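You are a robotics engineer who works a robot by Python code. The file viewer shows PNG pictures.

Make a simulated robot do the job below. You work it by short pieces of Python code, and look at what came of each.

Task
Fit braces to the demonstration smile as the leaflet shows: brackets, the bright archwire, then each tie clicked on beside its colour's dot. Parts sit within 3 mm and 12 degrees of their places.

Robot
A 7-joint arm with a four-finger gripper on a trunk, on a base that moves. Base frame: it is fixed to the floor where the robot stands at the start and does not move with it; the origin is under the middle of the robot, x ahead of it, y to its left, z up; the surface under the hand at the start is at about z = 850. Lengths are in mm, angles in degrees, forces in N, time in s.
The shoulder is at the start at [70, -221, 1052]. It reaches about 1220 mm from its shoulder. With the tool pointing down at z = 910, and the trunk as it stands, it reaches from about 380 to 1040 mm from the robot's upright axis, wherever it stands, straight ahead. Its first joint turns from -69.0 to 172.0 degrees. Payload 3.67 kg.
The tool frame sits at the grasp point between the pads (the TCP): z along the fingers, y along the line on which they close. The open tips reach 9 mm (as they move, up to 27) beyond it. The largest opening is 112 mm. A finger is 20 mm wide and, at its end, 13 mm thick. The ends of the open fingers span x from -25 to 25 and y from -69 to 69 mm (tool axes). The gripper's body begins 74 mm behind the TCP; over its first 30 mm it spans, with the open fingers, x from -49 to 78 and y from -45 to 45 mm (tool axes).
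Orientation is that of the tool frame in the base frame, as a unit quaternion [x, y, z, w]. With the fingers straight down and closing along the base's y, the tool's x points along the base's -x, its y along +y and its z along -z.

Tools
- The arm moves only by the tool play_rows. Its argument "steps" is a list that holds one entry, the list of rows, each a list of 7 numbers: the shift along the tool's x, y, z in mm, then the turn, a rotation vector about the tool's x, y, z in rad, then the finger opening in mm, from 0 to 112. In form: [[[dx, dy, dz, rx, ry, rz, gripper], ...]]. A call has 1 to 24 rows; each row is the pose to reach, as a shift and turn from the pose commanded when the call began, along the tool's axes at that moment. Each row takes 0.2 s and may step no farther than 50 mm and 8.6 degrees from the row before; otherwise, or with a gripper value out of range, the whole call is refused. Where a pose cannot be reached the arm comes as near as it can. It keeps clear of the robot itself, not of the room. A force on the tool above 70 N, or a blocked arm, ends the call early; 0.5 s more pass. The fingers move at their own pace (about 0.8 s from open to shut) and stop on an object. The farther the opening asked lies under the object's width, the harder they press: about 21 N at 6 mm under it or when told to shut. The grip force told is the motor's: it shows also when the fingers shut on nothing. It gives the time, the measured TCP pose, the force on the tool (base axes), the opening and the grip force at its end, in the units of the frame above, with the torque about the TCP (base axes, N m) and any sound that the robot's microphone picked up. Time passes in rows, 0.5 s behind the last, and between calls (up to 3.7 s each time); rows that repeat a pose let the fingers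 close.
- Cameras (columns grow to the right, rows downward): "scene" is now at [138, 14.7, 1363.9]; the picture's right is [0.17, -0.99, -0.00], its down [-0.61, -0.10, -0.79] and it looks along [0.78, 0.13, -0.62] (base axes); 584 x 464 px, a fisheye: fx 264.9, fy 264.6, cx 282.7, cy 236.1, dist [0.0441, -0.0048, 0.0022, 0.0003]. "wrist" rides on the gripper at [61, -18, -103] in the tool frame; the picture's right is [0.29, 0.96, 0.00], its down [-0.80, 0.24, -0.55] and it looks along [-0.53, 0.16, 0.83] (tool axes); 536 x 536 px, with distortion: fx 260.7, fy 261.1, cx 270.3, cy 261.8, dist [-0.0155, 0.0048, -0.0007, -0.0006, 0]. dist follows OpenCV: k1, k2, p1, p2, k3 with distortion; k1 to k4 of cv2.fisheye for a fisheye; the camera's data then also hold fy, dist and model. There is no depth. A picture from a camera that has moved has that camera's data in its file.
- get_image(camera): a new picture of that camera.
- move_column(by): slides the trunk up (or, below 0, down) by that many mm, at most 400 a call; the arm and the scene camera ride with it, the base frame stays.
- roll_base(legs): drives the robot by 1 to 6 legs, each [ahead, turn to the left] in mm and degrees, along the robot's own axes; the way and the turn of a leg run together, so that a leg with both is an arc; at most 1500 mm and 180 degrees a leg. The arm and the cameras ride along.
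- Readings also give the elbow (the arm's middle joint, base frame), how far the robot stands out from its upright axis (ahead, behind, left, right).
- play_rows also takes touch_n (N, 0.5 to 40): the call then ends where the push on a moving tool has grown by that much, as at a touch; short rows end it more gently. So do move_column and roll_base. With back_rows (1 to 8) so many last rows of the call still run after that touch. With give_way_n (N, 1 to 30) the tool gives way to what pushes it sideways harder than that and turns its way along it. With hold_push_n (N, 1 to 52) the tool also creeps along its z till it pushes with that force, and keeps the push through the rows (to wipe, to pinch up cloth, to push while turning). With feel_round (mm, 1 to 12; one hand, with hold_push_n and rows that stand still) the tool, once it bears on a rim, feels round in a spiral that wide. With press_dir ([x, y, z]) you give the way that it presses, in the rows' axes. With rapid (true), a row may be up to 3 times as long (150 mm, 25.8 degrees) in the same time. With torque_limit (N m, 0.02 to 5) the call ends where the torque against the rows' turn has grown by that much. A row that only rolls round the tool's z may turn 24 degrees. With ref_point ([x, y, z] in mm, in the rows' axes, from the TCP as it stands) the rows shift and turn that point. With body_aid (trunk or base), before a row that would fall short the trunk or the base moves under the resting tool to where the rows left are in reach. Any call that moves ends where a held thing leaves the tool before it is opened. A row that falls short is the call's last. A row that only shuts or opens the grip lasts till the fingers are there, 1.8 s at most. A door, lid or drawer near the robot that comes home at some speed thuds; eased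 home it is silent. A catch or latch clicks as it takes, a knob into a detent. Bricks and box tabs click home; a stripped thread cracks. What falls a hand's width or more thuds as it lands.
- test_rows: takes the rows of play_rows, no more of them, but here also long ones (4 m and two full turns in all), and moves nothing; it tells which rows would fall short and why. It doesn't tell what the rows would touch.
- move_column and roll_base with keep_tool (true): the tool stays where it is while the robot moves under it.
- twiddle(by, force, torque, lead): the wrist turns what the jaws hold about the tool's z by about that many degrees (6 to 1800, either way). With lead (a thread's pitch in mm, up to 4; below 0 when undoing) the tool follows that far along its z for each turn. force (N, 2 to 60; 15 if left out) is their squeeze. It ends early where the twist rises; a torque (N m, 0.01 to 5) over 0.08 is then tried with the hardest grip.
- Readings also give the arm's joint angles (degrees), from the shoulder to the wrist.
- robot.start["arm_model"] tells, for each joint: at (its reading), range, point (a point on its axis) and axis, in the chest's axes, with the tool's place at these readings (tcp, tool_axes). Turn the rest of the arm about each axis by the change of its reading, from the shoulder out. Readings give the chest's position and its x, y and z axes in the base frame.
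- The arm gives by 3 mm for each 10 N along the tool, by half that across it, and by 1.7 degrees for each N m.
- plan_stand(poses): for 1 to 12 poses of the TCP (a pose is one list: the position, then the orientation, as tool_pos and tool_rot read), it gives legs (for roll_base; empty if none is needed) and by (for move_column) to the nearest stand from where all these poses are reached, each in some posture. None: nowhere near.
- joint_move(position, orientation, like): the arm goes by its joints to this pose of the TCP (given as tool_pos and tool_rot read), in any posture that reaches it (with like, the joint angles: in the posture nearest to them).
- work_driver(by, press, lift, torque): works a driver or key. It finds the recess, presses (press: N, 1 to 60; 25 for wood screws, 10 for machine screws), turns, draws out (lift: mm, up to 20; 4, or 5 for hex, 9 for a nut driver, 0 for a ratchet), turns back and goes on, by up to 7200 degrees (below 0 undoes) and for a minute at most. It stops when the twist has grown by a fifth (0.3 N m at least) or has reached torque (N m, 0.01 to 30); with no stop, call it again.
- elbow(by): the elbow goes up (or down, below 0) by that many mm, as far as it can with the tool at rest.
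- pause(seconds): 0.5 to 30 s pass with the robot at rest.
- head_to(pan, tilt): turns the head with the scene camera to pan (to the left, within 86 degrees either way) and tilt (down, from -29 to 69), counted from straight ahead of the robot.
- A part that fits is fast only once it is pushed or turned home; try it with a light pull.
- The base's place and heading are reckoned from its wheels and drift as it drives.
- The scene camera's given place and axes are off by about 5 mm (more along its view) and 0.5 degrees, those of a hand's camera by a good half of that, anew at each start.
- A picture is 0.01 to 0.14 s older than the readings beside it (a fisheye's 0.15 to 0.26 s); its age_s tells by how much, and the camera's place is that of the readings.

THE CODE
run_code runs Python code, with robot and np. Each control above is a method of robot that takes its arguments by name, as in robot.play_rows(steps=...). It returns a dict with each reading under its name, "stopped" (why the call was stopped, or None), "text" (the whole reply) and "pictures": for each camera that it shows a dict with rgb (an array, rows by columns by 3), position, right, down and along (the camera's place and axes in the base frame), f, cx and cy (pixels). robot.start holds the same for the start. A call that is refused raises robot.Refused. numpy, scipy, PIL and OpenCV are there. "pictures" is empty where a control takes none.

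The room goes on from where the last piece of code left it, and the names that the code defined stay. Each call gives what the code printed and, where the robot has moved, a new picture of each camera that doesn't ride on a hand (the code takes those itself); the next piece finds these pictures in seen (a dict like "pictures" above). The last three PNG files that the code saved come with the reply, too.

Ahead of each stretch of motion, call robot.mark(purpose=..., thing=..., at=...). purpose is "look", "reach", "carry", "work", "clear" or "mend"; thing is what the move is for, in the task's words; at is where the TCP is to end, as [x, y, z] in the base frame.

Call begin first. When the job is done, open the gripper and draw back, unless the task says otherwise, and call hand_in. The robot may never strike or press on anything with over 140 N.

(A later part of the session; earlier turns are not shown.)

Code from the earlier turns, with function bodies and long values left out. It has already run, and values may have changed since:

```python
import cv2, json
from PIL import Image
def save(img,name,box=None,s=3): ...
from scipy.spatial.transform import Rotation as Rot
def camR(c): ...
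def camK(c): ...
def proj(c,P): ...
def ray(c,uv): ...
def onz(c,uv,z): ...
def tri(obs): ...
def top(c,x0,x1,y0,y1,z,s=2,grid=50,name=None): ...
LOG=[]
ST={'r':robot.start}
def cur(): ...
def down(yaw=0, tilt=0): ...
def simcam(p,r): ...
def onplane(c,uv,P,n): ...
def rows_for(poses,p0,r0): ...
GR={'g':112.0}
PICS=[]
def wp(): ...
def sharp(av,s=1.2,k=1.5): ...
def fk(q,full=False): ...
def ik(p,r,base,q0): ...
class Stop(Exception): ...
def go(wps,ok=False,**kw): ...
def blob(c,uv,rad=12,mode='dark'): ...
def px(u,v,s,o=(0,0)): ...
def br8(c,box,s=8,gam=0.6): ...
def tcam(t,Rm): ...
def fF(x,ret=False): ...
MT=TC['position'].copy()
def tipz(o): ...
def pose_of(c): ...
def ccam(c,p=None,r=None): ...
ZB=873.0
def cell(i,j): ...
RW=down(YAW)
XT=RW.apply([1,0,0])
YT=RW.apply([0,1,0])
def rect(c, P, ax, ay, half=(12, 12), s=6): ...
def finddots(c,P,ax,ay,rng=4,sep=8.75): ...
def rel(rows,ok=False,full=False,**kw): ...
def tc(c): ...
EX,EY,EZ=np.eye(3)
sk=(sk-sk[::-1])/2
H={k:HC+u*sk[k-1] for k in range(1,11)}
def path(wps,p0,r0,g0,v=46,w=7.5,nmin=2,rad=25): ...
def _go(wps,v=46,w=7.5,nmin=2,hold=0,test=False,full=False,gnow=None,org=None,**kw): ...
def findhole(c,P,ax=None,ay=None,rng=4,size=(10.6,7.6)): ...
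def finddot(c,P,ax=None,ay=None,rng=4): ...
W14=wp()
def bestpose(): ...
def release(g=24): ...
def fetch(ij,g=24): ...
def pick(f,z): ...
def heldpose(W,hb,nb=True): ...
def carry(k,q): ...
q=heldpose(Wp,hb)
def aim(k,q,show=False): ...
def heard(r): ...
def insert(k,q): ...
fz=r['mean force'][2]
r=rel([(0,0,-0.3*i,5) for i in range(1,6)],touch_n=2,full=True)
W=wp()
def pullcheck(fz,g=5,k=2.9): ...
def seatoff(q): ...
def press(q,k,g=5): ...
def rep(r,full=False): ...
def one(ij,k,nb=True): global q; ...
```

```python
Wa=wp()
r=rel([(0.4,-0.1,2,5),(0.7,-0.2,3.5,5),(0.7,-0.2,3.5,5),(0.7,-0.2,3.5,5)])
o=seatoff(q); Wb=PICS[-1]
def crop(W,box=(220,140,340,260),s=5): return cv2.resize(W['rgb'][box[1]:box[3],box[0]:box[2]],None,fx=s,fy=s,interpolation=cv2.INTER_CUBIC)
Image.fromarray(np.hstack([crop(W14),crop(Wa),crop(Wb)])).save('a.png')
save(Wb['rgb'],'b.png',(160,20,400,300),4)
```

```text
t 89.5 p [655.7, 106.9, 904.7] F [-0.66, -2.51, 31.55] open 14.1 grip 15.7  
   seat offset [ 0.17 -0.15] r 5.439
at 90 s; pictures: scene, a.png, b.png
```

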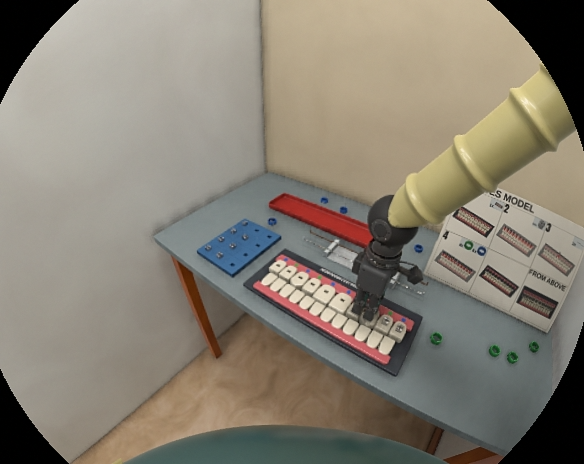

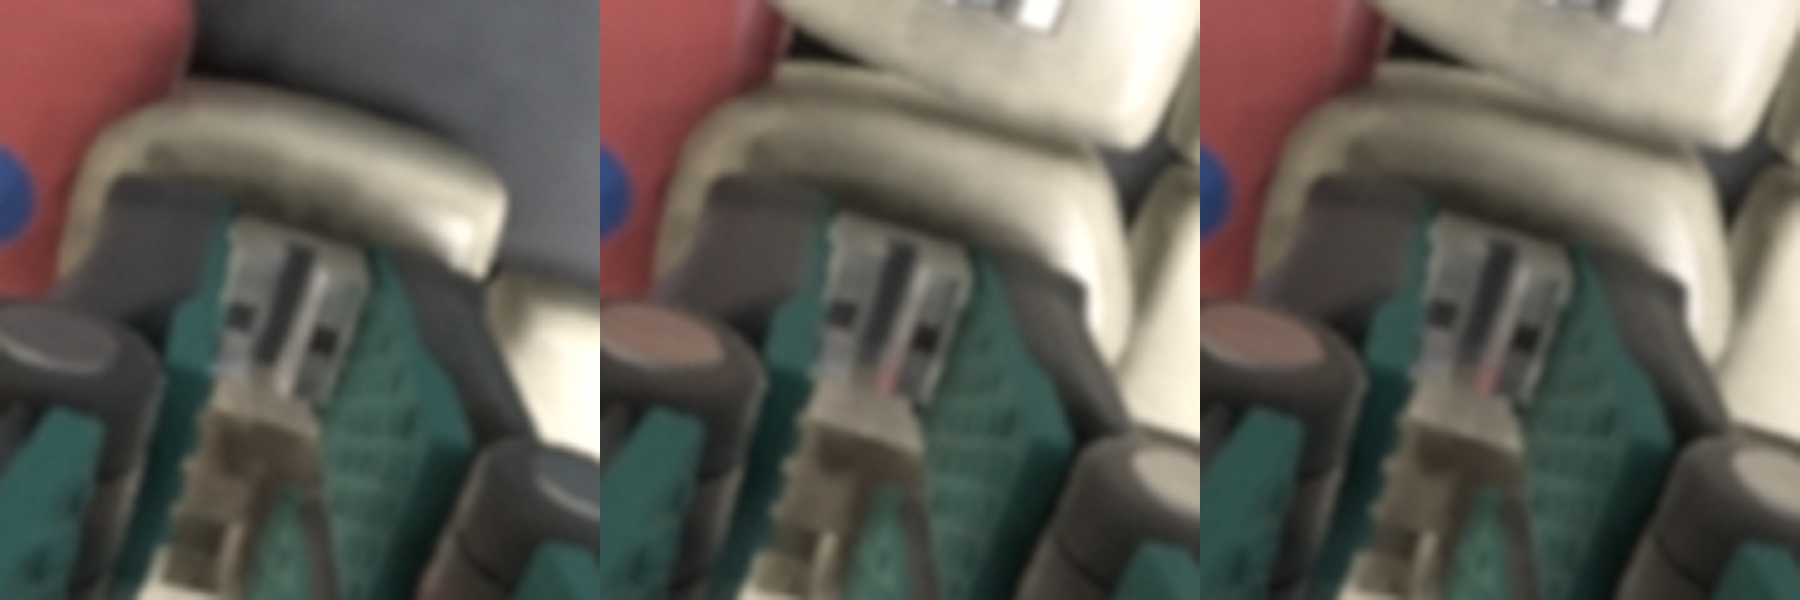

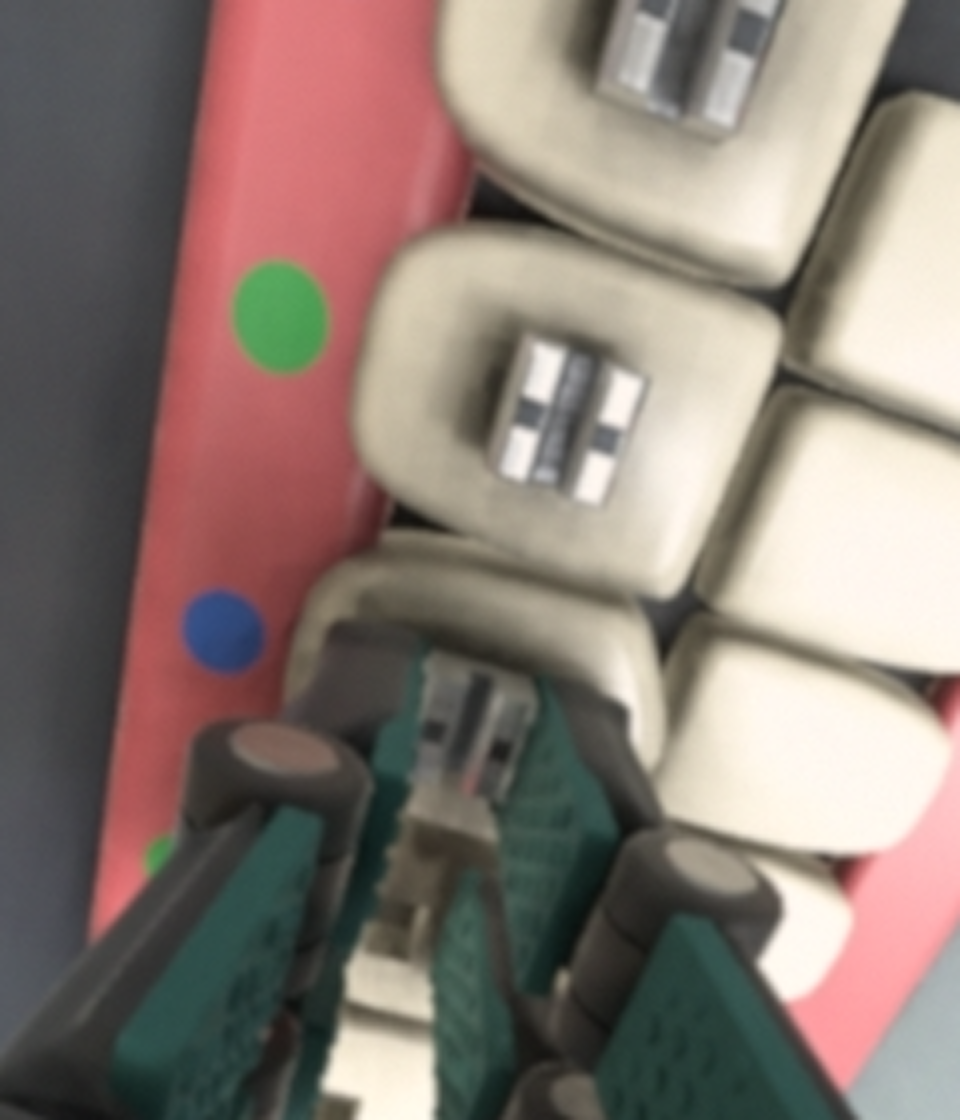

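```python
for l in LOG:
    F=np.array(l['contact_force']);T=np.array(l['ft_torque'])
    if F[2]>2.5:
        r=Rot.from_quat(l['tool_rot']); f=r.inv().apply(F); t=r.inv().apply(T)*1000
        # t = c x f with c_z=30
        cx=(30*f[0]-t[1])/f[2]; cy=(t[0]+30*f[1])/f[2]
        print(l['clock'],l['tool_pos'],'f',f,'t',t.round(),'cop',round(cx,1),round(cy,1),'rot',np.degrees((RW.inv()*r).as_rotvec()),l.get('heard',''),l['grip_force'])
Image.fromarray(br8(Wb,(215,150,335,330),7,0.5)).save('a.png')
save(seen['scene']['rgb'],'b.png',(340,270,420,345),12)
```

```text
15.9 [647.1, 486.5, 891.0] f [-0.79  0.11 -4.8 ] t [ -3.  51. -40.] cop 15.6 -0.0 rot [ 0.   0.  -0.1]  13.5
24.3 [646.3, 36.2, 906.6] f [  4.79  -2.09 -13.69] t [-48. -54.  10.] cop -14.4 8.1 rot [0.01 0.16 0.23]  12.7
26.3 [647.3, 36.6, 905.8] f [  7.46  -0.29 -28.07] t [-109.   16.   20.] cop -7.4 4.2 rot [0.1  0.24 0.31] snap 13.2
29.3 [646.3, 36.6, 905.3] f [  3.94  -1.68 -19.17] t [-20. 144.  10.] cop 1.4 3.7 rot [0.11 0.4  0.15] snap 13.1
36.4 [698.2, 478.3, 890.5] f [-0.65  1.1  -3.1 ] t [-26.  34.  30.] cop 17.2 -2.4 rot [-0.08  0.09 -0.1 ]  18.9
42.2 [652.1, 69.0, 906.3] f [  4.75  -2.17 -21.18] t [ 15. 109. -90.] cop -1.6 2.4 rot [ 0.1   0.24 -0.26] snap 18.5
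43.3 [652.2, 68.9, 906.4] f [-0.34  0.44 -3.5 ] t [-6. 31. -0.] cop 11.8 -2.1 rot [ 0.09  0.08 -0.26]  19.0
46.9 [650.4, 69.5, 905.7] f [  0.87  -4.31 -17.28] t [ -3. 121. -50.] cop 5.5 7.7 rot [0.17 0.15 0.07] snap 19.5
50.8 [650.3, 69.5, 905.7] f [  2.26   0.53 -23.2 ] t [-11. 143. -10.] cop 3.2 -0.2 rot [0.17 0.15 0.07] snap 19.9
51.7 [650.3, 69.5, 905.7] f [  2.29  -0.2  -31.09] t [-50. 148. -21.] cop 2.6 1.8 rot [0.17 0.15 0.07]  18.6
52.8 [650.3, 69.5, 905.8] f [-1.07 -0.56 -5.  ] t [ 13.  18. -30.] cop 10.1 0.8 rot [0.01 0.16 0.07]  19.1
60.3 [651.6, 70.7, 905.0] f [ 2.44 -0.65 -3.29] t [35. 35.  0.] cop -11.5 -4.8 rot [0.01 0.16 0.23]  18.8
61.4 [651.6, 70.7, 904.9] f [  5.32  -0.83 -28.68] t [-67. 100.  40.] cop -2.1 3.2 rot [0.17 0.15 0.23]  19.2
66.6 [651.0, 69.8, 905.9] f [  1.31  -0.38 -18.3 ] t [-46. 107. -10.] cop 3.7 3.1 rot [0.01 0.16 0.07] snap 18.8
67.7 [651.1, 69.7, 905.9] f [-0.44  0.37 -3.1 ] t [ -3.  51. -10.] cop 20.7 -2.6 rot [0.01 0.16 0.23]  19.5
84.4 [655.5, 106.7, 904.7] f [  1.53   0.09 -23.6 ] t [-10.  72.  10.] cop 1.1 0.3 rot [0.   0.   0.23]  16.3
86.5 [655.6, 106.9, 904.7] f [  4.26   2.33 -20.2 ] t [-51. 138. -50.] cop 0.5 -0.9 rot [0.   0.   0.15]  16.7
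88.6 [655.7, 106.9, 904.7] f [  6.29  -1.2  -23.4 ] t [-16. 103. -20.] cop -3.7 2.2 rot [0.   0.   0.31]  16.1
89.5 [655.7, 106.9, 904.7] f [  1.78   0.45 -30.3 ] t [-102.  136.   30.] cop 2.7 2.9 rot [0.   0.   0.31]  15.7
at 90 s; pictures: a.png, b.png
```

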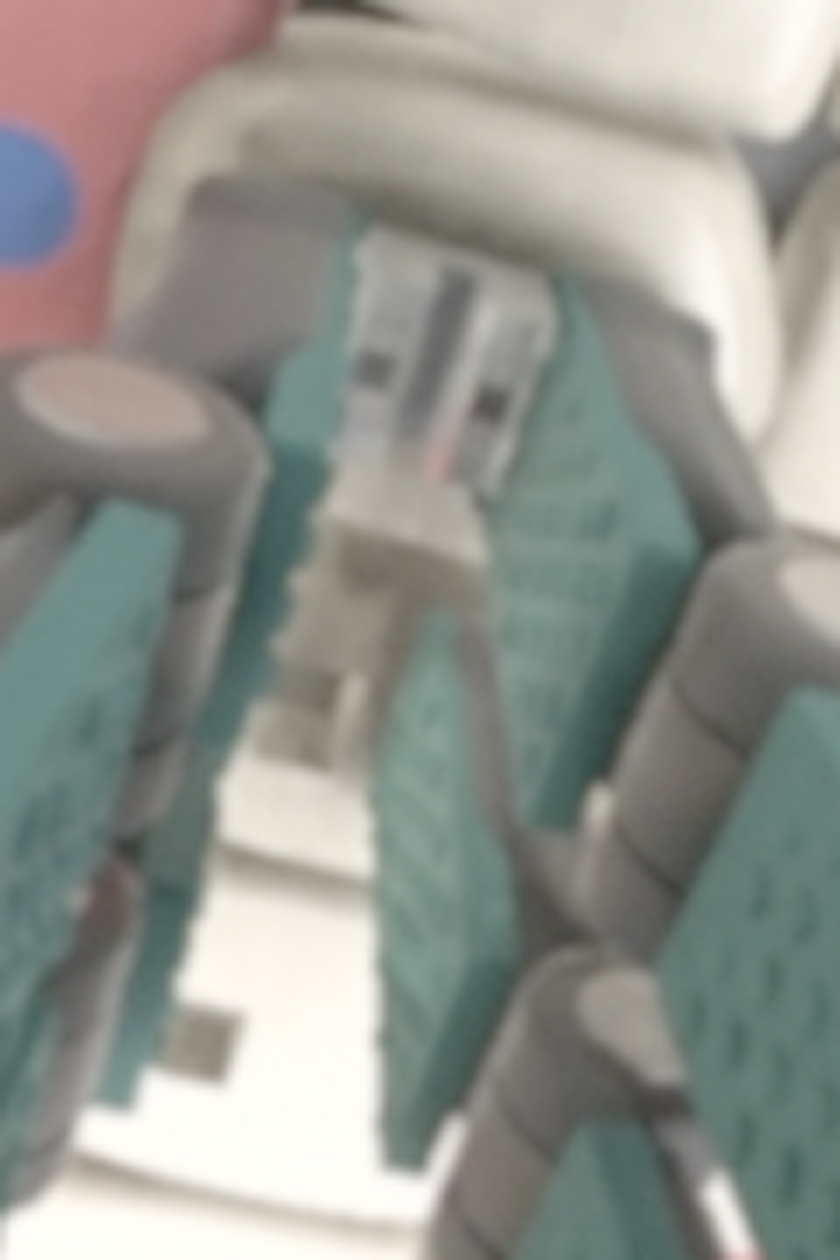

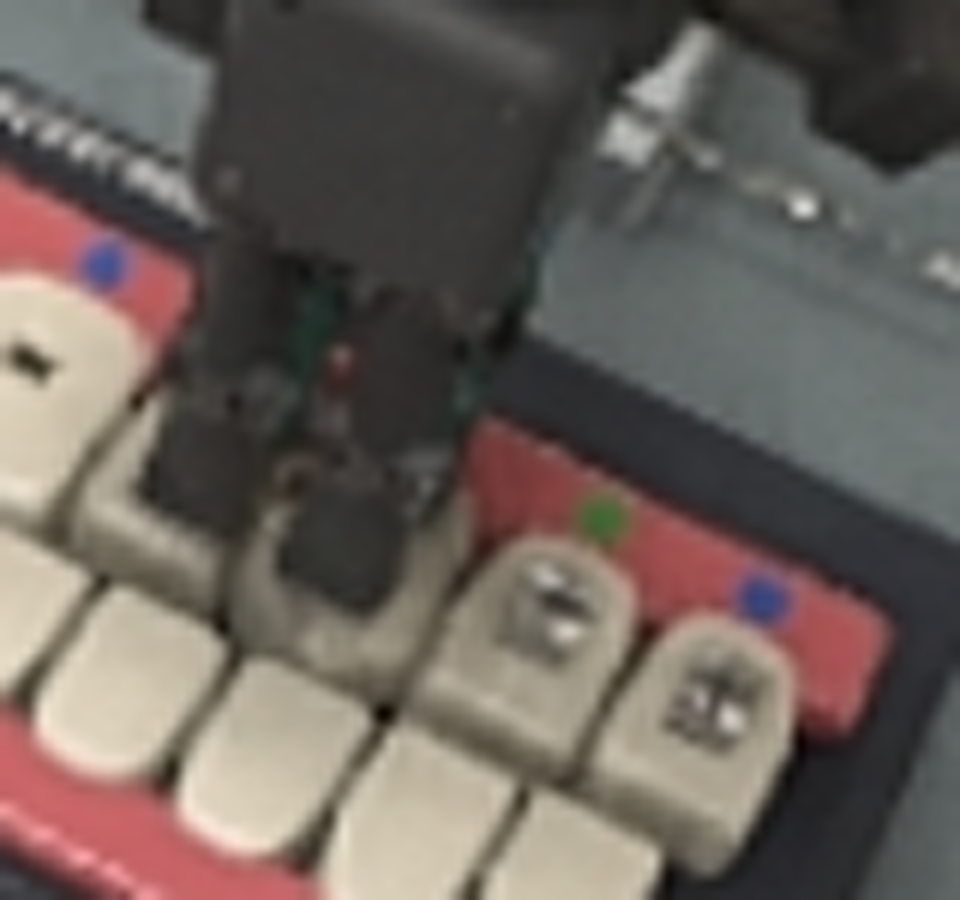

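```python
robot.mark(purpose='mend',thing='bracket',at=[*(H[8]-15*XT)[:2],908])
r=rel([(0,0,-4,5),(0,0,-7,5),(0,0,-8,5),(0,0,-8,5),(0,0,-8,5)]); print(r['ft_torque'])
o=seatoff(q)
r=rel([(0,0,0,19),(0,0,0,19),(0,0,0,19)]); print(r['ft_torque'])
W=wp(); T=tc(W); print(finddots(T,q,EX,EY,2)['P'],finddot(T,[q[0],-33,q[2]+15.95]))
L=sk[7]-sk[8]
for W_ in (Wb,W):
    T=tc(W_); d=finddot(T,[q[0],-33,q[2]+15.95]);d2=finddot(T,[q[0]+L,-33,q[2]+15.95]); b=finddots(T,q,EX,EY,2); nb=finddots(T,q+[L,0,0],EX,EY,2)
    print(d['P'],d2['P'],b['P'],nb['P'],nb['sep'],b['sep'],L,d2['P'][0]-d['P'][0],nb['P'][0]-b['P'][0])
```

```text
t 90.6 p [655.7, 106.9, 904.7] F [-1.13, -0.25, 11.08] open 14.1 grip 15.5  
[-0.07, -0.01, -0.07]
   seat offset [ 0.18 -0.13] r 5.44
t 92.0 p [656.0, 106.4, 905.0] F [-0.18, -0.17, 1.87] open 18.4 grip 0.1  
[0.03, 0.04, 0.03]
[15.92  0.26 17.87] {'P': array([ 15.46, -33.01,  33.82]), 'r': np.float64(5.497345415587722), 'n': 36, 'rms': np.float64(0.03983857059035154)}
[ 15.79 -33.37  33.82] [ 52.79 -33.28  33.82] [16.36  0.07 17.87] [52.95 -0.74 17.87] 8.125961481572503 8.753570700005799 36.901277696198406 37.005655837011794 36.588777696198406
[ 15.46 -33.01  33.82] [ 52.41 -32.89  33.82] [15.92  0.26 17.87] [52.57 -0.3  17.87] 8.250946915354625 8.625905749543058 36.901277696198406 36.951313922790035 36.651277696198406
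at 92 s; pictures: scene
```

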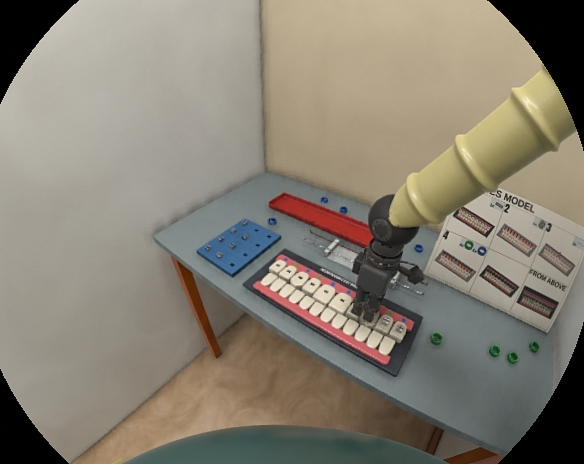

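```python
r=rel([(0,0.1,-1.5,19),(0,0.2,-2.5,19),(0,0.2,-2.5,5),(0,0.2,-2.5,5)]); print(r['ft_torque'])
q=q+[0,0,2.5]; W=wp(); q=finddots(tc(W),q,EX,EY,2)['P']; print(q); o=seatoff(q)
robot.mark(purpose='work',thing='bracket',at=[*(H[8]-15*XT)[:2],908])
r=rel([(0,0,1.5,5),(0,0,3,5),(0,0,3,5),(0,0,3,5)]); print(r['ft_torque'])
if 'snap' not in heard(r):
    r=rel([(0,0,1.5,5),(0,0,3,5),(0,0,3,5),(0,0,3,5)]); print(r['ft_torque'])
o=seatoff(q); print(finddots(tc(PICS[-1]),q,EX,EY,2)['P'])
```

```text
t 93.4 p [655.7, 107.6, 907.3] F [0.56, -1.77, 1.94] open 14.1 grip 20.9  
[-0.04, -0.02, 0.02]
[15.23  0.45 20.37]
   seat offset [ 0.97 -1.03] r 5.546
t 94.3 p [655.7, 107.6, 907.2] F [-0.13, -0.62, 12.0] open 14.1 grip 21.0  
[-0.06, 0.0, 0.03]
t 95.2 p [655.6, 107.6, 907.2] F [-0.22, -1.59, 18.2] open 14.1 grip 20.8  
[-0.05, 0.07, 0.08]
   seat offset [ 0.95 -1.05] r 5.541
[15.23  0.45 20.37]
at 95 s; pictures: scene
```

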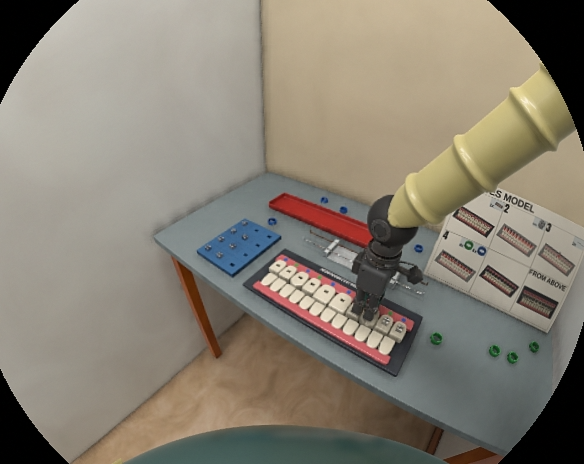

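```python
def regis(Wa,Wb,z,P=(62,0),half=(28,45)):
    a=rect(tc(Wa),[P[0],P[1],z],EX,EY,half,4).mean(2); b=rect(tc(Wb),[P[0],P[1],z],EX,EY,half,4).mean(2)
    M=np.eye(2,3,dtype=np.float32)
    cc,M=cv2.findTransformECC(a,b,M,cv2.MOTION_AFFINE,(3,200,1e-7),None,5)
    c=np.array([half[1]*4,half[0]*4,1.]); sh=(M@c-c[:2])/4
    s=np.sqrt(np.linalg.det(M[:,:2])); return 'dz(closer+) %.2f'%((z-MT[2])*(1-1/s)),'shift x,y',sh[::-1].round(2),round(cc,4)
n=len(PICS)
for i in range(n-7,n): print(i,PICS[i]['tp'],PICS[i]['position'],PICS[i]['open'],regis(PICS[n-7],PICS[i],30))
Image.fromarray(np.hstack([crop(PICS[i],(180,60,340,300),3) for i in (n-5,n-4,n-1)])).save('a.png')
```

```text
48 [655.7 106.9 904.7] [ 665.    44.9 1010.8] 14.1 ('dz(closer+) 0.00', 'shift x,y', array([0., 0.]), 1.0)
49 [655.7 106.9 904.7] [ 664.9   44.7 1010.7] 14.1 ('dz(closer+) 0.11', 'shift x,y', array([0.01, 0.02]), 0.9975)
50 [655.7 106.9 904.7] [ 665.    44.7 1010.8] 14.1 ('dz(closer+) 0.01', 'shift x,y', array([0., 0.]), 0.9995)
51 [656.  106.4 905. ] [ 665.    43.8 1010.2] 18.4 ('dz(closer+) 0.06', 'shift x,y', array([-0.31,  0.31]), 0.9959)
52 [655.7 107.6 907.3] [ 664.9   45.4 1009.7] 14.1 ('dz(closer+) -0.37', 'shift x,y', array([ 0.26, -0.18]), 0.991)
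53 [655.7 107.6 907.3] [ 664.9   45.4 1009.7] 14.1 ('dz(closer+) -0.39', 'shift x,y', array([ 0.27, -0.18]), 0.997)
54 [655.6 107.6 907.2] [ 664.8   45.3 1009.5] 14.1 ('dz(closer+) -0.32', 'shift x,y', array([ 0.28, -0.14]), 0.9967)
at 95 s; pictures: a.png
```

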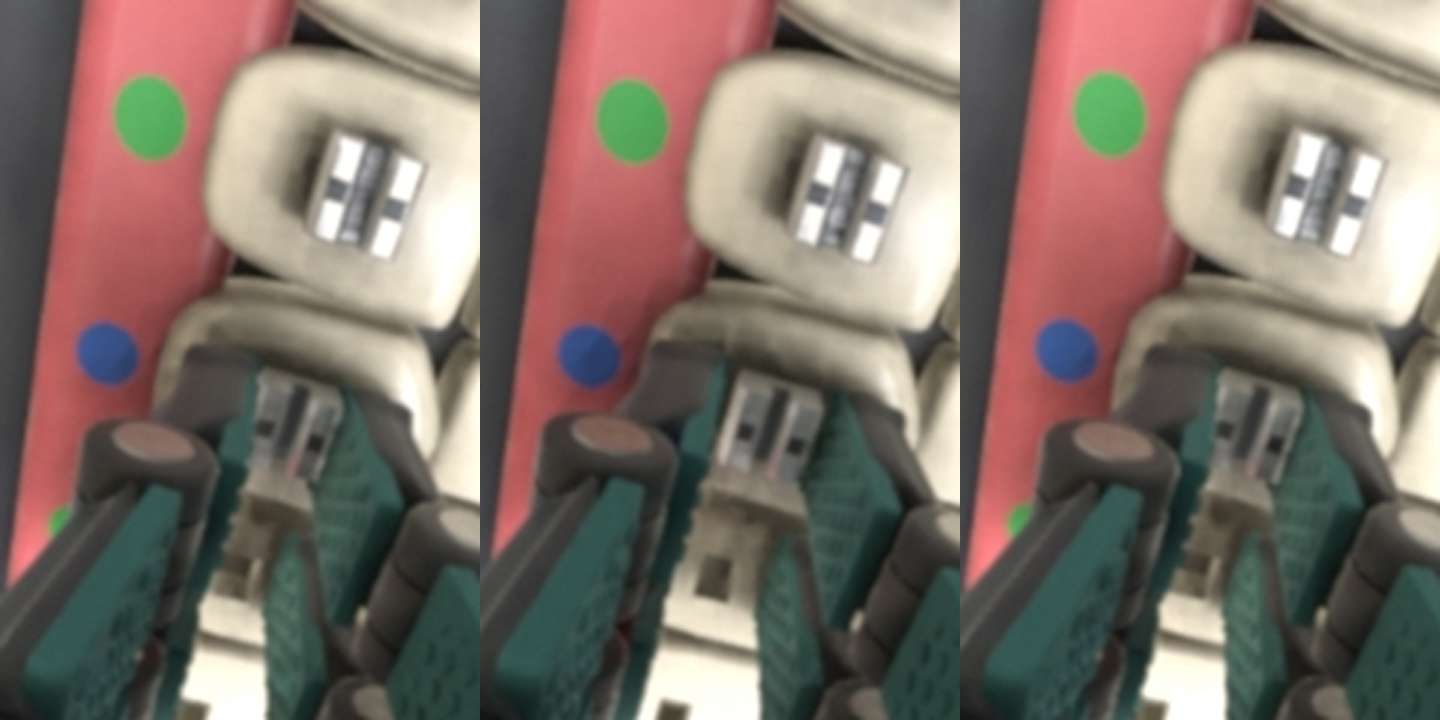

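```python
robot.mark(purpose='mend',thing='bracket',at=[*(H[8]-15*XT)[:2],906])
ref=PICS[48]
r=rel([(0,0,-3.5,5),(0,0,-6,5),(0,0,-6,19),(0,0,-6,19)]); W=wp(); print(regis(ref,W,30))
r=rel([(0,0,1.0*i,19) for i in range(1,8)],touch_n=3); W=wp(); print(regis(ref,W,30),r['ft_torque'])
```

```text
t 96.3 p [655.7, 107.5, 907.5] F [-0.3, -0.65, 3.86] open 19.6 grip 0.3  
('dz(closer+) -0.44', 'shift x,y', array([ 0.2 , -0.04]), 0.9975)
t 97.5 p [655.8, 107.3, 907.5] F [0.1, 0.2, 1.2] open 19.6 grip 0.1 STOP stopped in row 3: the force on the tool changed  
('dz(closer+) -0.30', 'shift x,y', array([0.07, 0.04]), 0.9988) [0.02, -0.01, 0.01]
at 98 s; pictures: scene
```

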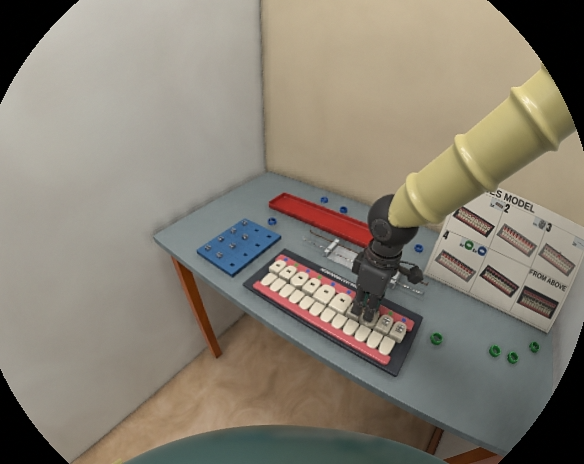

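```python
r=rel([(0,0,-2.5,19),(0,0,-4,19),(0,0,-4,19),(0,0,-4,5),(0,0,-4,5)]); W=wp(); s_=regis(ref,W,30); print(s_,r['ft_torque'])
dzz=-float(s_[0].split()[1]); q=finddots(tc(W),[16,0,17.87+dzz],EX,EY,2)['P']; print(q); o=seatoff(q)
robot.mark(purpose='work',thing='bracket',at=[*(H[8]-15*XT)[:2],909])
r=rel([(0,0,1.5,5),(0,0,3,5),(0,0,3,5),(0,0,3,5)]); print(r['ft_torque'])
if 'snap' not in heard(r):
    r=rel([(0,0,1.5,5),(0,0,3,5),(0,0,3,5),(0,0,3,5)]); print(r['ft_torque'])
o=seatoff(q); print(finddots(tc(PICS[-1]),q,EX,EY,2)['P'],regis(ref,PICS[-1],30))
```

```text
t 98.8 p [654.9, 106.0, 910.0] F [-0.02, -0.24, -0.24] open 14.1 grip 17.7  
('dz(closer+) -3.12', 'shift x,y', array([-0.43, -0.12]), 0.9855) [0.01, -0.04, -0.02]
[15.56  0.   20.99]
   seat offset [0.7  0.52] r 5.369
t 99.7 p [656.4, 106.0, 908.4] F [0.44, -0.46, 7.28] open 14.1 grip 17.4  {'heard': 'snap'}
[-0.13, -0.01, 0.03]
   seat offset [0.   0.11] r 5.436
[15.62 -0.06 20.99] ('dz(closer+) -1.84', 'shift x,y', array([-0.75, -0.25]), 0.9725)
at 100 s; pictures: scene
```

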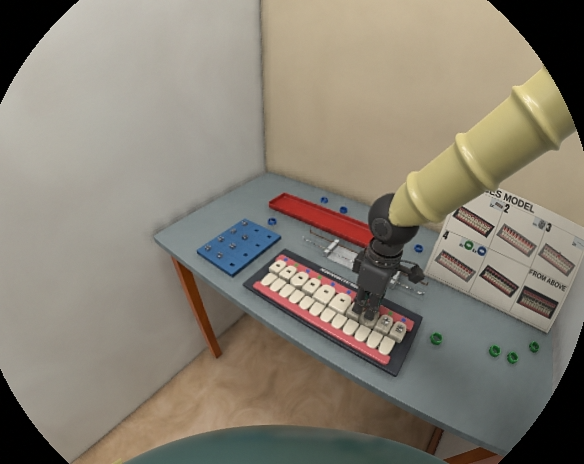

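```python
def pullcheck(fz,g=5,k=2.9,lim=2.0):
    dz=-(fz-1.5)/k
    if dz<-0.8:
        r=rel([(0,0,dz*0.6,g),(0,0,dz,g),(0,0,dz,g),(0,0,dz,g)])
        if heard(r): return False
        fz=r['mean force'][2]
    if fz<-1.5: return True
    r=rel([(0,0,-0.5*i,g) for i in range(1,10)],touch_n=max(1.5,fz+lim))
    return bool(r['stopped']) and not heard(r)
ok=pullcheck(ST['r']['mean force'][2]); print(ok); assert ok
GD=21.8
def pick(f,z):
    assert f['score']>0.25 and abs(f['sep']-8.7)<0.7 and abs(f['ang'])<4
    dx,dy,dz=f['P'][0]-15,f['P'][1],z-GD
    r=rel([(dx*0.8,dy*0.8,dz*0.45,23),(dx,dy,dz*0.85,22),(dx,dy,dz,21),(dx,dy,dz,5),(dx,dy,dz,5)])
    assert 12.5<r['opening']<15.5
    W=wp(); hb=finddots(tc(W),[15.3,0,GD],EX,EY,3); print('held',hb['P'],round(hb['sep'],2),round(hb['ang'],1),round(hb['score'],2))
    return W,hb
def heldpose(W,hb,nb=True):
    T=tc(W); p,r=pose_of(W); z=p[2]-ZB; zs=[z,GD]
    if nb:
        b=finddots(T,[hb['P'][0]-52,0,GD],EX,EY,3)
        dd=np.linalg.norm(hb['P']-b['P']); zz=MT[2]+(GD-MT[2])*51.88/dd
        if b['score']>0.2 and abs(zz-z)<3: zs+= [zz,zz]
    z=np.mean(zs); q=MT+(hb['P']-MT)*(z-MT[2])/(GD-MT[2]); print('held depth',np.round(zs,2),q); return q
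def insert(k,q):
    e=aim(k,q)
    for t in range(5):
        if np.abs(e[:2]).max()>1.6 and t<4:
            dz=min(max(e[2]-10.5,0),2)
            rel([(e[0]*0.7,e[1]*0.7,dz*0.7,5),(e[0],e[1],dz,5)]); e=aim(k,q); continue
        dx,dy,dz=e
        robot.mark(purpose='work',thing='bracket',at=[*(H[k]-15*XT)[:2],909])
        r=rel([(dx,dy,0.8,5),(dx,dy,dz*0.3,5),(dx,dy,dz*0.6,5),(dx,dy,dz-1.5,5)],touch_n=6)
        if not r['stopped'] or 'snap' in heard(r): return r
        e=aim(k,q)
        if e[2]<3: return r
        robot.mark(purpose='mend',thing='bracket',at=[*(H[k]-15*XT)[:2],909])
        rel([(e[0]*0.5,e[1]*0.5,-0.8,5),(e[0],e[1],-1.0,5)]); e=aim(k,q)
    raise Stop('not in')
def press(q,k,r0,g=5):
    snapped='snap' in heard(r0)
    r=rel([(0,0,2.5,g),(0,0,4.5,g),(0,0,5.5,g),(0,0,5.5,g),(0,0,5.5,g)])
    snapped|='snap' in heard(r)
    if not snapped and r['mean force'][2]<14:
        r=rel([(0,0,1.5,g),(0,0,2.5,g),(0,0,2.5,g),(0,0,2.5,g)]); snapped|='snap' in heard(r)
    o=seatoff(q)
    if not snapped or 'pop' in heard(r): raise Stop('no snap')
    if not pullcheck(r['mean force'][2]): raise Stop('pull freed it')
def one(ij,k,nb=True):
    global q
    release()
    Wf,f,z=fetch(ij); Wp,hb=pick(f,z); q=heldpose(Wp,hb,nb)
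    carry(k,q)
    press(q,k,insert(k,q))
HO=np.array([0,2.2,0]); CO=np.array([2.2,-0.5,0])
one((0,1),7)
```

```text
t 100.6 p [656.4, 106.0, 908.5] F [1.36, -2.25, 0.64] open 14.1 grip 17.3  
t 102.9 p [656.2, 107.3, 911.7] F [0.3, -0.3, 0.9] open 14.1 grip 17.9  {'heard': 'pop'}
False
Traceback (most recent call last):
  File "code54", line 11, in <module>
    ok=pullcheck(ST['r']['mean force'][2]); print(ok); assert ok
                                                              ^^
AssertionError
at 103 s; pictures: scene
```

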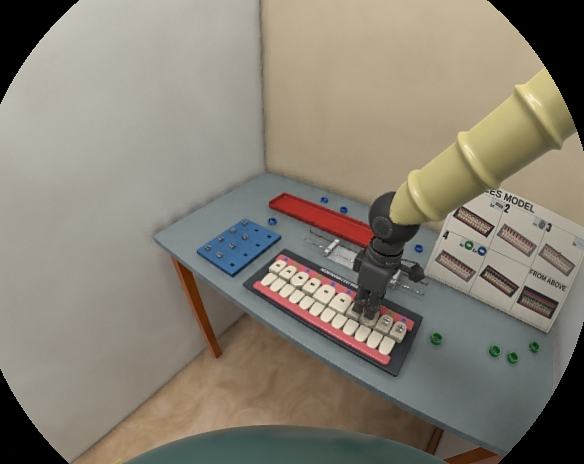

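```python
robot.mark(purpose='mend',thing='bracket',at=[*(H[8]-15*XT)[:2],909])
r=rel([(0,0,-1.5,5),(0,0,-1.5,5),(0.1,0,1,5),(0.2,0,4,5),(0.3,0,7,5),(0.3,0,9.5,5),(0.3,0,9.5,5),(0.3,0,9.5,5)]); print(r['ft_torque'])
o=seatoff(q); print(finddots(tc(PICS[-1]),q,EX,EY,2)['P'],regis(ref,PICS[-1],30))
```

```text
t 104.5 p [656.5, 106.3, 907.4] F [1.4, -3.22, 14.84] open 14.1 grip 17.6  {'heard': 'snap'}
[-0.35, -0.03, -0.01]
   seat offset [-0.01  0.19] r 5.446
[15.62 -0.12 20.99] ('dz(closer+) -1.99', 'shift x,y', array([-0.72, -0.28]), 0.9856)
at 105 s; pictures: scene
```

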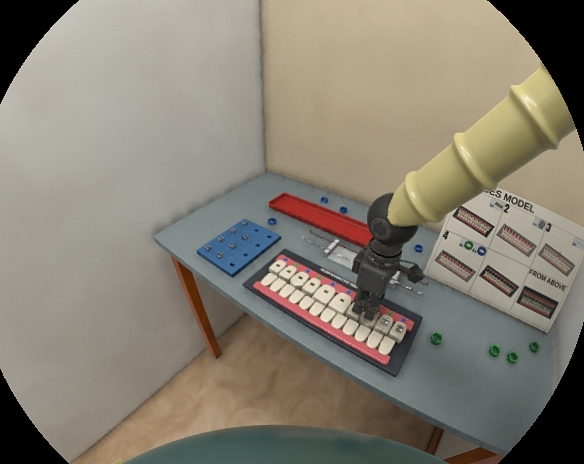

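```python
def release(g=24,thing='bracket',g0=None):
    g0=GR['g'] if g0 is None else g0
    fz=ST['r'].get('mean force',ST['r']['contact_force'])[2]
    robot.mark(purpose='clear',thing=thing,at=[float(v) for v in cur()[0]+[0,0,30]])
    dz=min(0,-(fz-4.5)/2.9)
    r=rel([(0,0,dz,g0),(0,0,dz,g)] if dz<-0.5 else [(0,0,0,g)])
    if 'heard' in r: raise Stop('heard '+r['heard'])
GD=21.8
def pick(f,z):
    assert f['score']>0.25 and abs(f['sep']-8.7)<0.7 and abs(f['ang'])<4
    dx,dy,dz=f['P'][0]-15,f['P'][1],z-GD
    r=rel([(dx*0.8,dy*0.8,dz*0.45,23),(dx,dy,dz*0.85,22),(dx,dy,dz,21),(dx,dy,dz,5),(dx,dy,dz,5)])
    assert 12.5<r['opening']<15.5
    W=wp(); hb=finddots(tc(W),[15.3,0,GD],EX,EY,3); print('held',hb['P'],round(hb['sep'],2),round(hb['ang'],1),round(hb['score'],2))
    return W,hb
def heldpose(W,hb,nb=True):
    T=tc(W); p,r=pose_of(W); z=p[2]-ZB; zs=[z,GD]
    if nb:
        b=finddots(T,[hb['P'][0]-52,0,GD],EX,EY,3)
        dd=np.linalg.norm(hb['P']-b['P']); zz=MT[2]+(GD-MT[2])*51.88/dd
        if b['score']>0.2 and abs(zz-z)<3: zs+= [zz,zz]
    z=np.mean(zs); q=MT+(hb['P']-MT)*(z-MT[2])/(GD-MT[2]); print('held depth',np.round(zs,2),q); return q
def insert(k,q):
    e=aim(k,q)
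    for t in range(5):
        if np.abs(e[:2]).max()>1.6 and t<4:
            dz=min(max(e[2]-10.5,0),2)
            rel([(e[0]*0.7,e[1]*0.7,dz*0.7,5),(e[0],e[1],dz,5)]); e=aim(k,q); continue
        dx,dy,dz=e
        robot.mark(purpose='work',thing='bracket',at=[*(H[k]-15*XT)[:2],909])
        r=rel([(dx,dy,0.8,5),(dx,dy,dz*0.3,5),(dx,dy,dz*0.6,5),(dx,dy,dz-2,5)],touch_n=6)
        if not r['stopped']: return r
        e=aim(k,q)
        if e[2]<3: return r
        robot.mark(purpose='mend',thing='bracket',at=[*(H[k]-15*XT)[:2],909])
        rel([(e[0]*0.5,e[1]*0.5,-0.8,5),(e[0],e[1],-1.0,5)]); e=aim(k,q)
    raise Stop('not in')
def press(q,k,r0,g=5):
    snapped='snap' in heard(r0) and 'pop' not in heard(r0)
    r=rel([(0,0,2.5,g),(0,0,5,g),(0,0,6.5,g),(0,0,6.5,g),(0,0,6.5,g)])
    snapped|='snap' in heard(r)
    if not snapped and r['mean force'][2]<14:
        r=rel([(0,0,1.5,g),(0,0,2.5,g),(0,0,2.5,g),(0,0,2.5,g)]); snapped|='snap' in heard(r)
    o=seatoff(q)
    if not snapped or 'pop' in heard(r): raise Stop('no snap')
def one(ij,k,nb=True):
    global q
    release()
    Wf,f,z=fetch(ij); Wp,hb=pick(f,z); q=heldpose(Wp,hb,nb)
    carry(k,q)
    press(q,k,insert(k,q))
HO=np.array([0,2.2,0]); CO=np.array([2.2,-0.5,0])
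one((0,1),7)
save(PICS[-1]['rgb'],'a.png',(160,0,400,300),3)
```

```text
t 105.3 p [653.8, 107.5, 906.2] F [0.7, 0.0, -1.0] open 24.4 grip 0.2  
t 108.6 p [656.3, 535.7, 912.4] F [0.5, -0.5, 0.9] open 24.4 grip 0.0  
bracket [13.56  3.88 39.68] sep 8.75 ang 0.8 score 0.7
t 110.1 p [653.8, 538.3, 892.9] F [0.41, 0.02, -0.66] open 13.8 grip 17.6  
held [15.8   0.25 21.8 ] 9.0 1.6 0.79
held depth [19.99 21.8  19.81 19.81] [16.32  0.06 20.35]
t 113.2 p [663.4, 144.1, 917.8] F [-1.1, 0.6, -0.3] open 13.8 grip 18.4  
zt 42.3 40.68 held [16.32 -0.07] 1.6 dot [ 17.91 -31.59] [ 18.05 -31.12] nb [17.78  1.71] 0.7 err [1.77 1.78 8.98]
t 113.9 p [660.2, 142.6, 916.3] F [0.0, -0.3, -0.1] open 13.8 grip 18.0  
zt 41.0 39.99 held [16.26 -0.01] 0.8 dot [ 15.96 -34.25] [ 16.05 -33.78] nb [15.83 -1.07] 0.69 err [-0.13 -0.94  8.04]
t 115.1 p [661.2, 142.4, 910.8] F [0.3, -0.4, -0.1] open 13.8 grip 17.8  
t 116.2 p [660.8, 143.3, 907.5] F [-0.36, 0.25, 7.07] open 13.8 grip 17.8  {'heard': 'snap'}
   seat offset [0.33 0.01] r 5.447
at 116 s; pictures: scene, a.png
```

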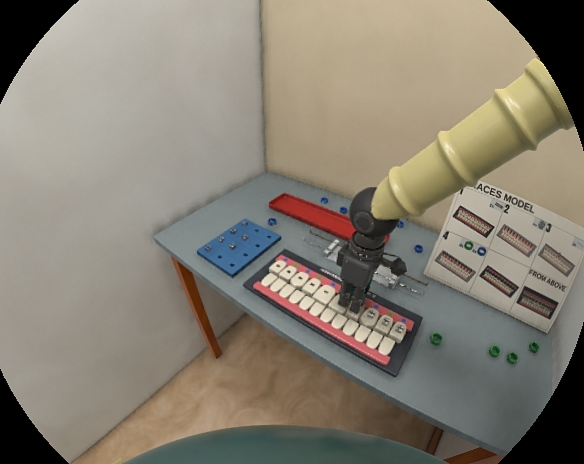

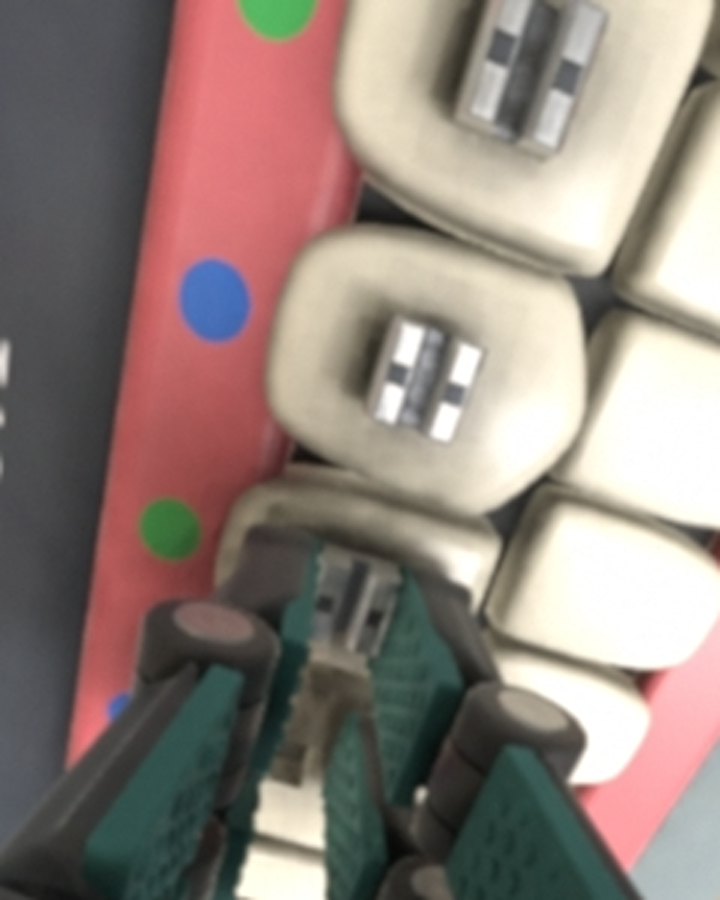

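```python
GD=22.2
VIS={}
def rowyaw(k,q):
    T=tc(PICS[-1]); L=sk[k-1]-sk[k]
    d=finddot(T,[q[0],-33.3,q[2]+16]); d2=finddot(T,[q[0]+L,-33.3,q[2]+16]); e=d2['P']-d['P']
    return np.degrees(np.arctan2(e[1],e[0]))
def fetch(ij,p,yawerr=0,g=25):
    r=RW*Rot.from_euler('z',-yawerr,degrees=True); B=cell(*ij)+CO
    tg=B-15*XT; tg[2]=912
    robot.mark(purpose='reach',thing='bracket',at=[*tg[:2],895])
    d=tg-p; d[2]=0; u=d/np.linalg.norm(d)
    a=p+[0,0,18]; b=p+u*30; b[2]=938; c=tg-u*35; c[2]=936; e=tg+[0,0,10]
    r=go([(a,RW,g),(b,RW,g),(c,RW,g),(e,RW,g),(tg,RW,g)],org=(p,r))
    if 'heard' in r: raise Stop('heard '+r['heard'])
    W=wp(); p,r=pose_of(W); T=tc(W); z=0.6*(p[2]-ZB)+0.4*(912-ZB)
    f=finddots(T,[15,0,z],EX,EY,5)
    print('bracket',f['P'],'sep',round(f['sep'],2),'ang',round(f['ang'],1),'score',round(f['score'],2))
    return W,f,z
def carry(k,q,ij):
    p=cell(*ij)+CO-q[0]*XT-q[1]*YT+[0,0,q[2]]
    tg=H[k]+HO-q[0]*XT; tg[2]=875.3+12+q[2]+11.5
    robot.mark(purpose='carry',thing='bracket',at=[*tg[:2],909])
    d=tg-p; d[2]=0; u=d/np.linalg.norm(d)
    a=p+[0,0,26]; b=p+u*22; b[2]=941; c=tg-u*30; c[2]=941; e=tg+[0,0,11]
    r=go([(a,RW,5),(b,RW,5),(c,RW,5),(e,RW,5),(tg,RW,5)],org=(p,RW))
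    if 'heard' in r: raise Stop('heard '+r['heard'])
def one(ij,k,nb=True):
    global q
    ye=rowyaw(k+1,q); print('yaw error',round(ye,2)); ye=np.clip(ye*0.7,-0.8,0.8) if abs(ye)>0.2 else 0
    p=H[k+1]+HO-q[0]*XT-q[1]*YT; p[2]=875.3+12+q[2]-1
    release(25)
    Wf,f,z=fetch(ij,p,ye); Wp,hb=pick(f,z); q=heldpose(Wp,hb,nb)
    carry(k,q,ij)
    press(q,k,insert(k,q))
HO=np.array([-0.5,1.2,0]); CO=np.array([1.5,-0.3,0])
one((1,1),6)
```

```text
yaw error 0.75
t 117.0 p [661.2, 142.3, 906.5] F [-0.4, -1.0, -0.5] open 25.3 grip 0.1  
t 120.1 p [708.4, 530.0, 911.4] F [0.2, 0.3, -0.1] open 25.3 grip 0.0  
bracket [15.44  3.5  38.88] sep 8.5 ang 0.8 score 0.73
t 121.5 p [703.4, 529.3, 895.3] F [0.55, -0.33, 0.16] open 14.1 grip 17.9  
held [14.43  0.12 22.2 ] 9.0 -0.0 0.82
held depth [22.81 22.2  23.91 23.91] [14.05  0.26 23.2 ]
t 124.6 p [661.4, 178.7, 919.7] F [0.3, 0.4, -0.7] open 14.1 grip 18.0  
zt 45.29 42.87 held [14.12  0.2 ] 0.8 dot [ 12.23 -38.54] [ 12.48 -38.49] nb [12.67 -5.8 ] 0.8 err [-1.47 -5.44  8.64]
t 125.3 p [667.8, 179.0, 920.8] F [0.0, -0.3, 0.2] open 14.1 grip 17.6  
zt 46.41 44.19 held [14.12  0.2 ] 0.8 dot [ 14.44 -31.9 ] [ 14.67 -31.83] nb [14.76  0.59] 0.63 err [0.69 1.2  9.87]
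t 126.5 p [667.0, 178.7, 912.4] F [-0.7, -0.1, 0.4] open 14.1 grip 17.7  
t 127.6 p [666.0, 179.0, 909.7] F [-1.74, -3.71, 6.67] open 14.1 grip 17.7  {'heard': 'snap'}
   seat offset [-0.01 -0.4 ] r 5.502
at 128 s; pictures: scene
```

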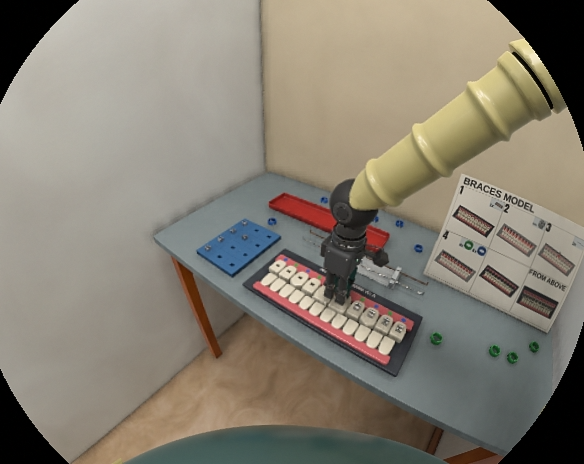

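```python
CO=np.array([-2.8,-0.3,0]); HO=np.array([0,1.5,0])
one((2,1),5)
one((0,2),4,False)
save(PICS[-1]['rgb'],'a.png',(160,0,400,300),3)
```

```text
yaw error 0.11
t 128.4 p [667.1, 179.2, 907.7] F [-0.2, -0.8, 0.7] open 25.2 grip 0.0  
t 131.1 p [753.9, 521.2, 908.7] F [-0.5, 0.8, 0.2] open 25.2 grip 0.1  
bracket [13.12 -2.38 36.91] sep 8.75 ang -0.0 score 0.74
t 132.6 p [756.2, 523.5, 894.9] F [0.22, 0.09, -0.04] open 14.1 grip 17.8  
held [15.99  0.   22.2 ] 8.75 0.8 0.83
held depth [22.3  22.2  22.06 22.06] [16.   -0.01 22.15]
t 135.4 p [674.1, 226.8, 921.6] F [-0.1, 0.6, 0.0] open 14.1 grip 17.0  
zt 46.45 44.46 held [16.13  0.06] -0.0 dot [ 17.82 -31.94] [ 18.05 -31.89] nb [18.07  0.8 ] 0.69 err [ 2.03  1.31 11.1 ]
t 136.0 p [675.6, 225.4, 920.9] F [0.0, -0.3, -0.4] open 14.1 grip 17.0  
zt 46.5 44.35 held [16.13  0.12] -0.0 dot [ 16.16 -32.1 ] [ 16.41 -32.02] nb [16.41  0.57] 0.69 err [ 0.38  1.08 11.06]
t 137.3 p [674.0, 223.6, 916.9] F [-0.3, 0.8, 0.0] open 14.1 grip 17.6 STOP stopped in row 4: the force on the tool changed  
zt 42.08 40.66 held [16.13  0.12] -0.0 dot [ 15.87 -32.53] [ 16.02 -32.47] nb [16.12  0.09] 0.73 err [0.06 0.65 7.08]
t 137.9 p [673.3, 224.6, 918.3] F [-0.4, -0.8, -0.2] open 14.1 grip 17.6  
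zt 43.56 42.05 held [16.13  0.06] -0.0 dot [ 15.93 -33.59] [ 16.12 -33.49] nb [16.12 -0.79] 0.68 err [ 0.11 -0.34  8.5 ]
t 138.9 p [673.0, 224.8, 912.6] F [1.4, -0.2, 1.0] open 14.1 grip 16.6  
t 140.0 p [671.5, 224.6, 910.4] F [1.43, -3.03, 11.38] open 14.1 grip 17.8  {'heard': 'snap'}
   seat offset [ 0.01 -0.11] r 5.412
yaw error 0.16
t 140.8 p [672.5, 225.1, 909.2] F [0.0, 0.5, 0.0] open 25.3 grip 0.1  
t 143.9 p [659.5, 587.3, 912.4] F [-0.5, -0.4, -0.7] open 25.3 grip 0.0  
bracket [12.62 -1.56 39.84] sep 8.62 ang -0.0 score 0.75
t 145.4 p [659.6, 590.2, 894.1] F [-0.16, -0.07, 0.0] open 13.9 grip 18.4  
held [15.99  0.06 22.2 ] 8.88 0.8 0.91
held depth [21.45 22.2 ] [16.12  0.01 21.82]
t 148.1 p [679.0, 265.1, 917.0] F [-0.4, -0.4, 0.8] open 13.9 grip 18.8  
zt 42.71 40.98 held [16.12 -0.11] -0.0 dot [ 17.95 -32.93] [ 18.11 -32.89] nb [18.2 -0.7] 0.64 err [2.15 0.48 7.85]
t 148.8 p [678.8, 261.9, 918.2] F [0.2, -0.5, -0.1] open 13.9 grip 18.8  
zt 43.34 41.41 held [16.12 -0.17] -0.0 dot [ 15.45 -32.91] [ 15.65 -32.87] nb [15.7  -0.61] 0.67 err [-0.34  0.57  8.36]
t 150.1 p [678.2, 263.7, 913.6] F [0.7, 0.3, -0.2] open 13.9 grip 18.2  
t 151.2 p [677.1, 262.4, 908.5] F [1.94, 0.72, 7.97] open 13.9 grip 19.1  {'heard': 'snap'}
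   seat offset [0.09 0.03] r 5.422
at 151 s; pictures: scene, a.png
```

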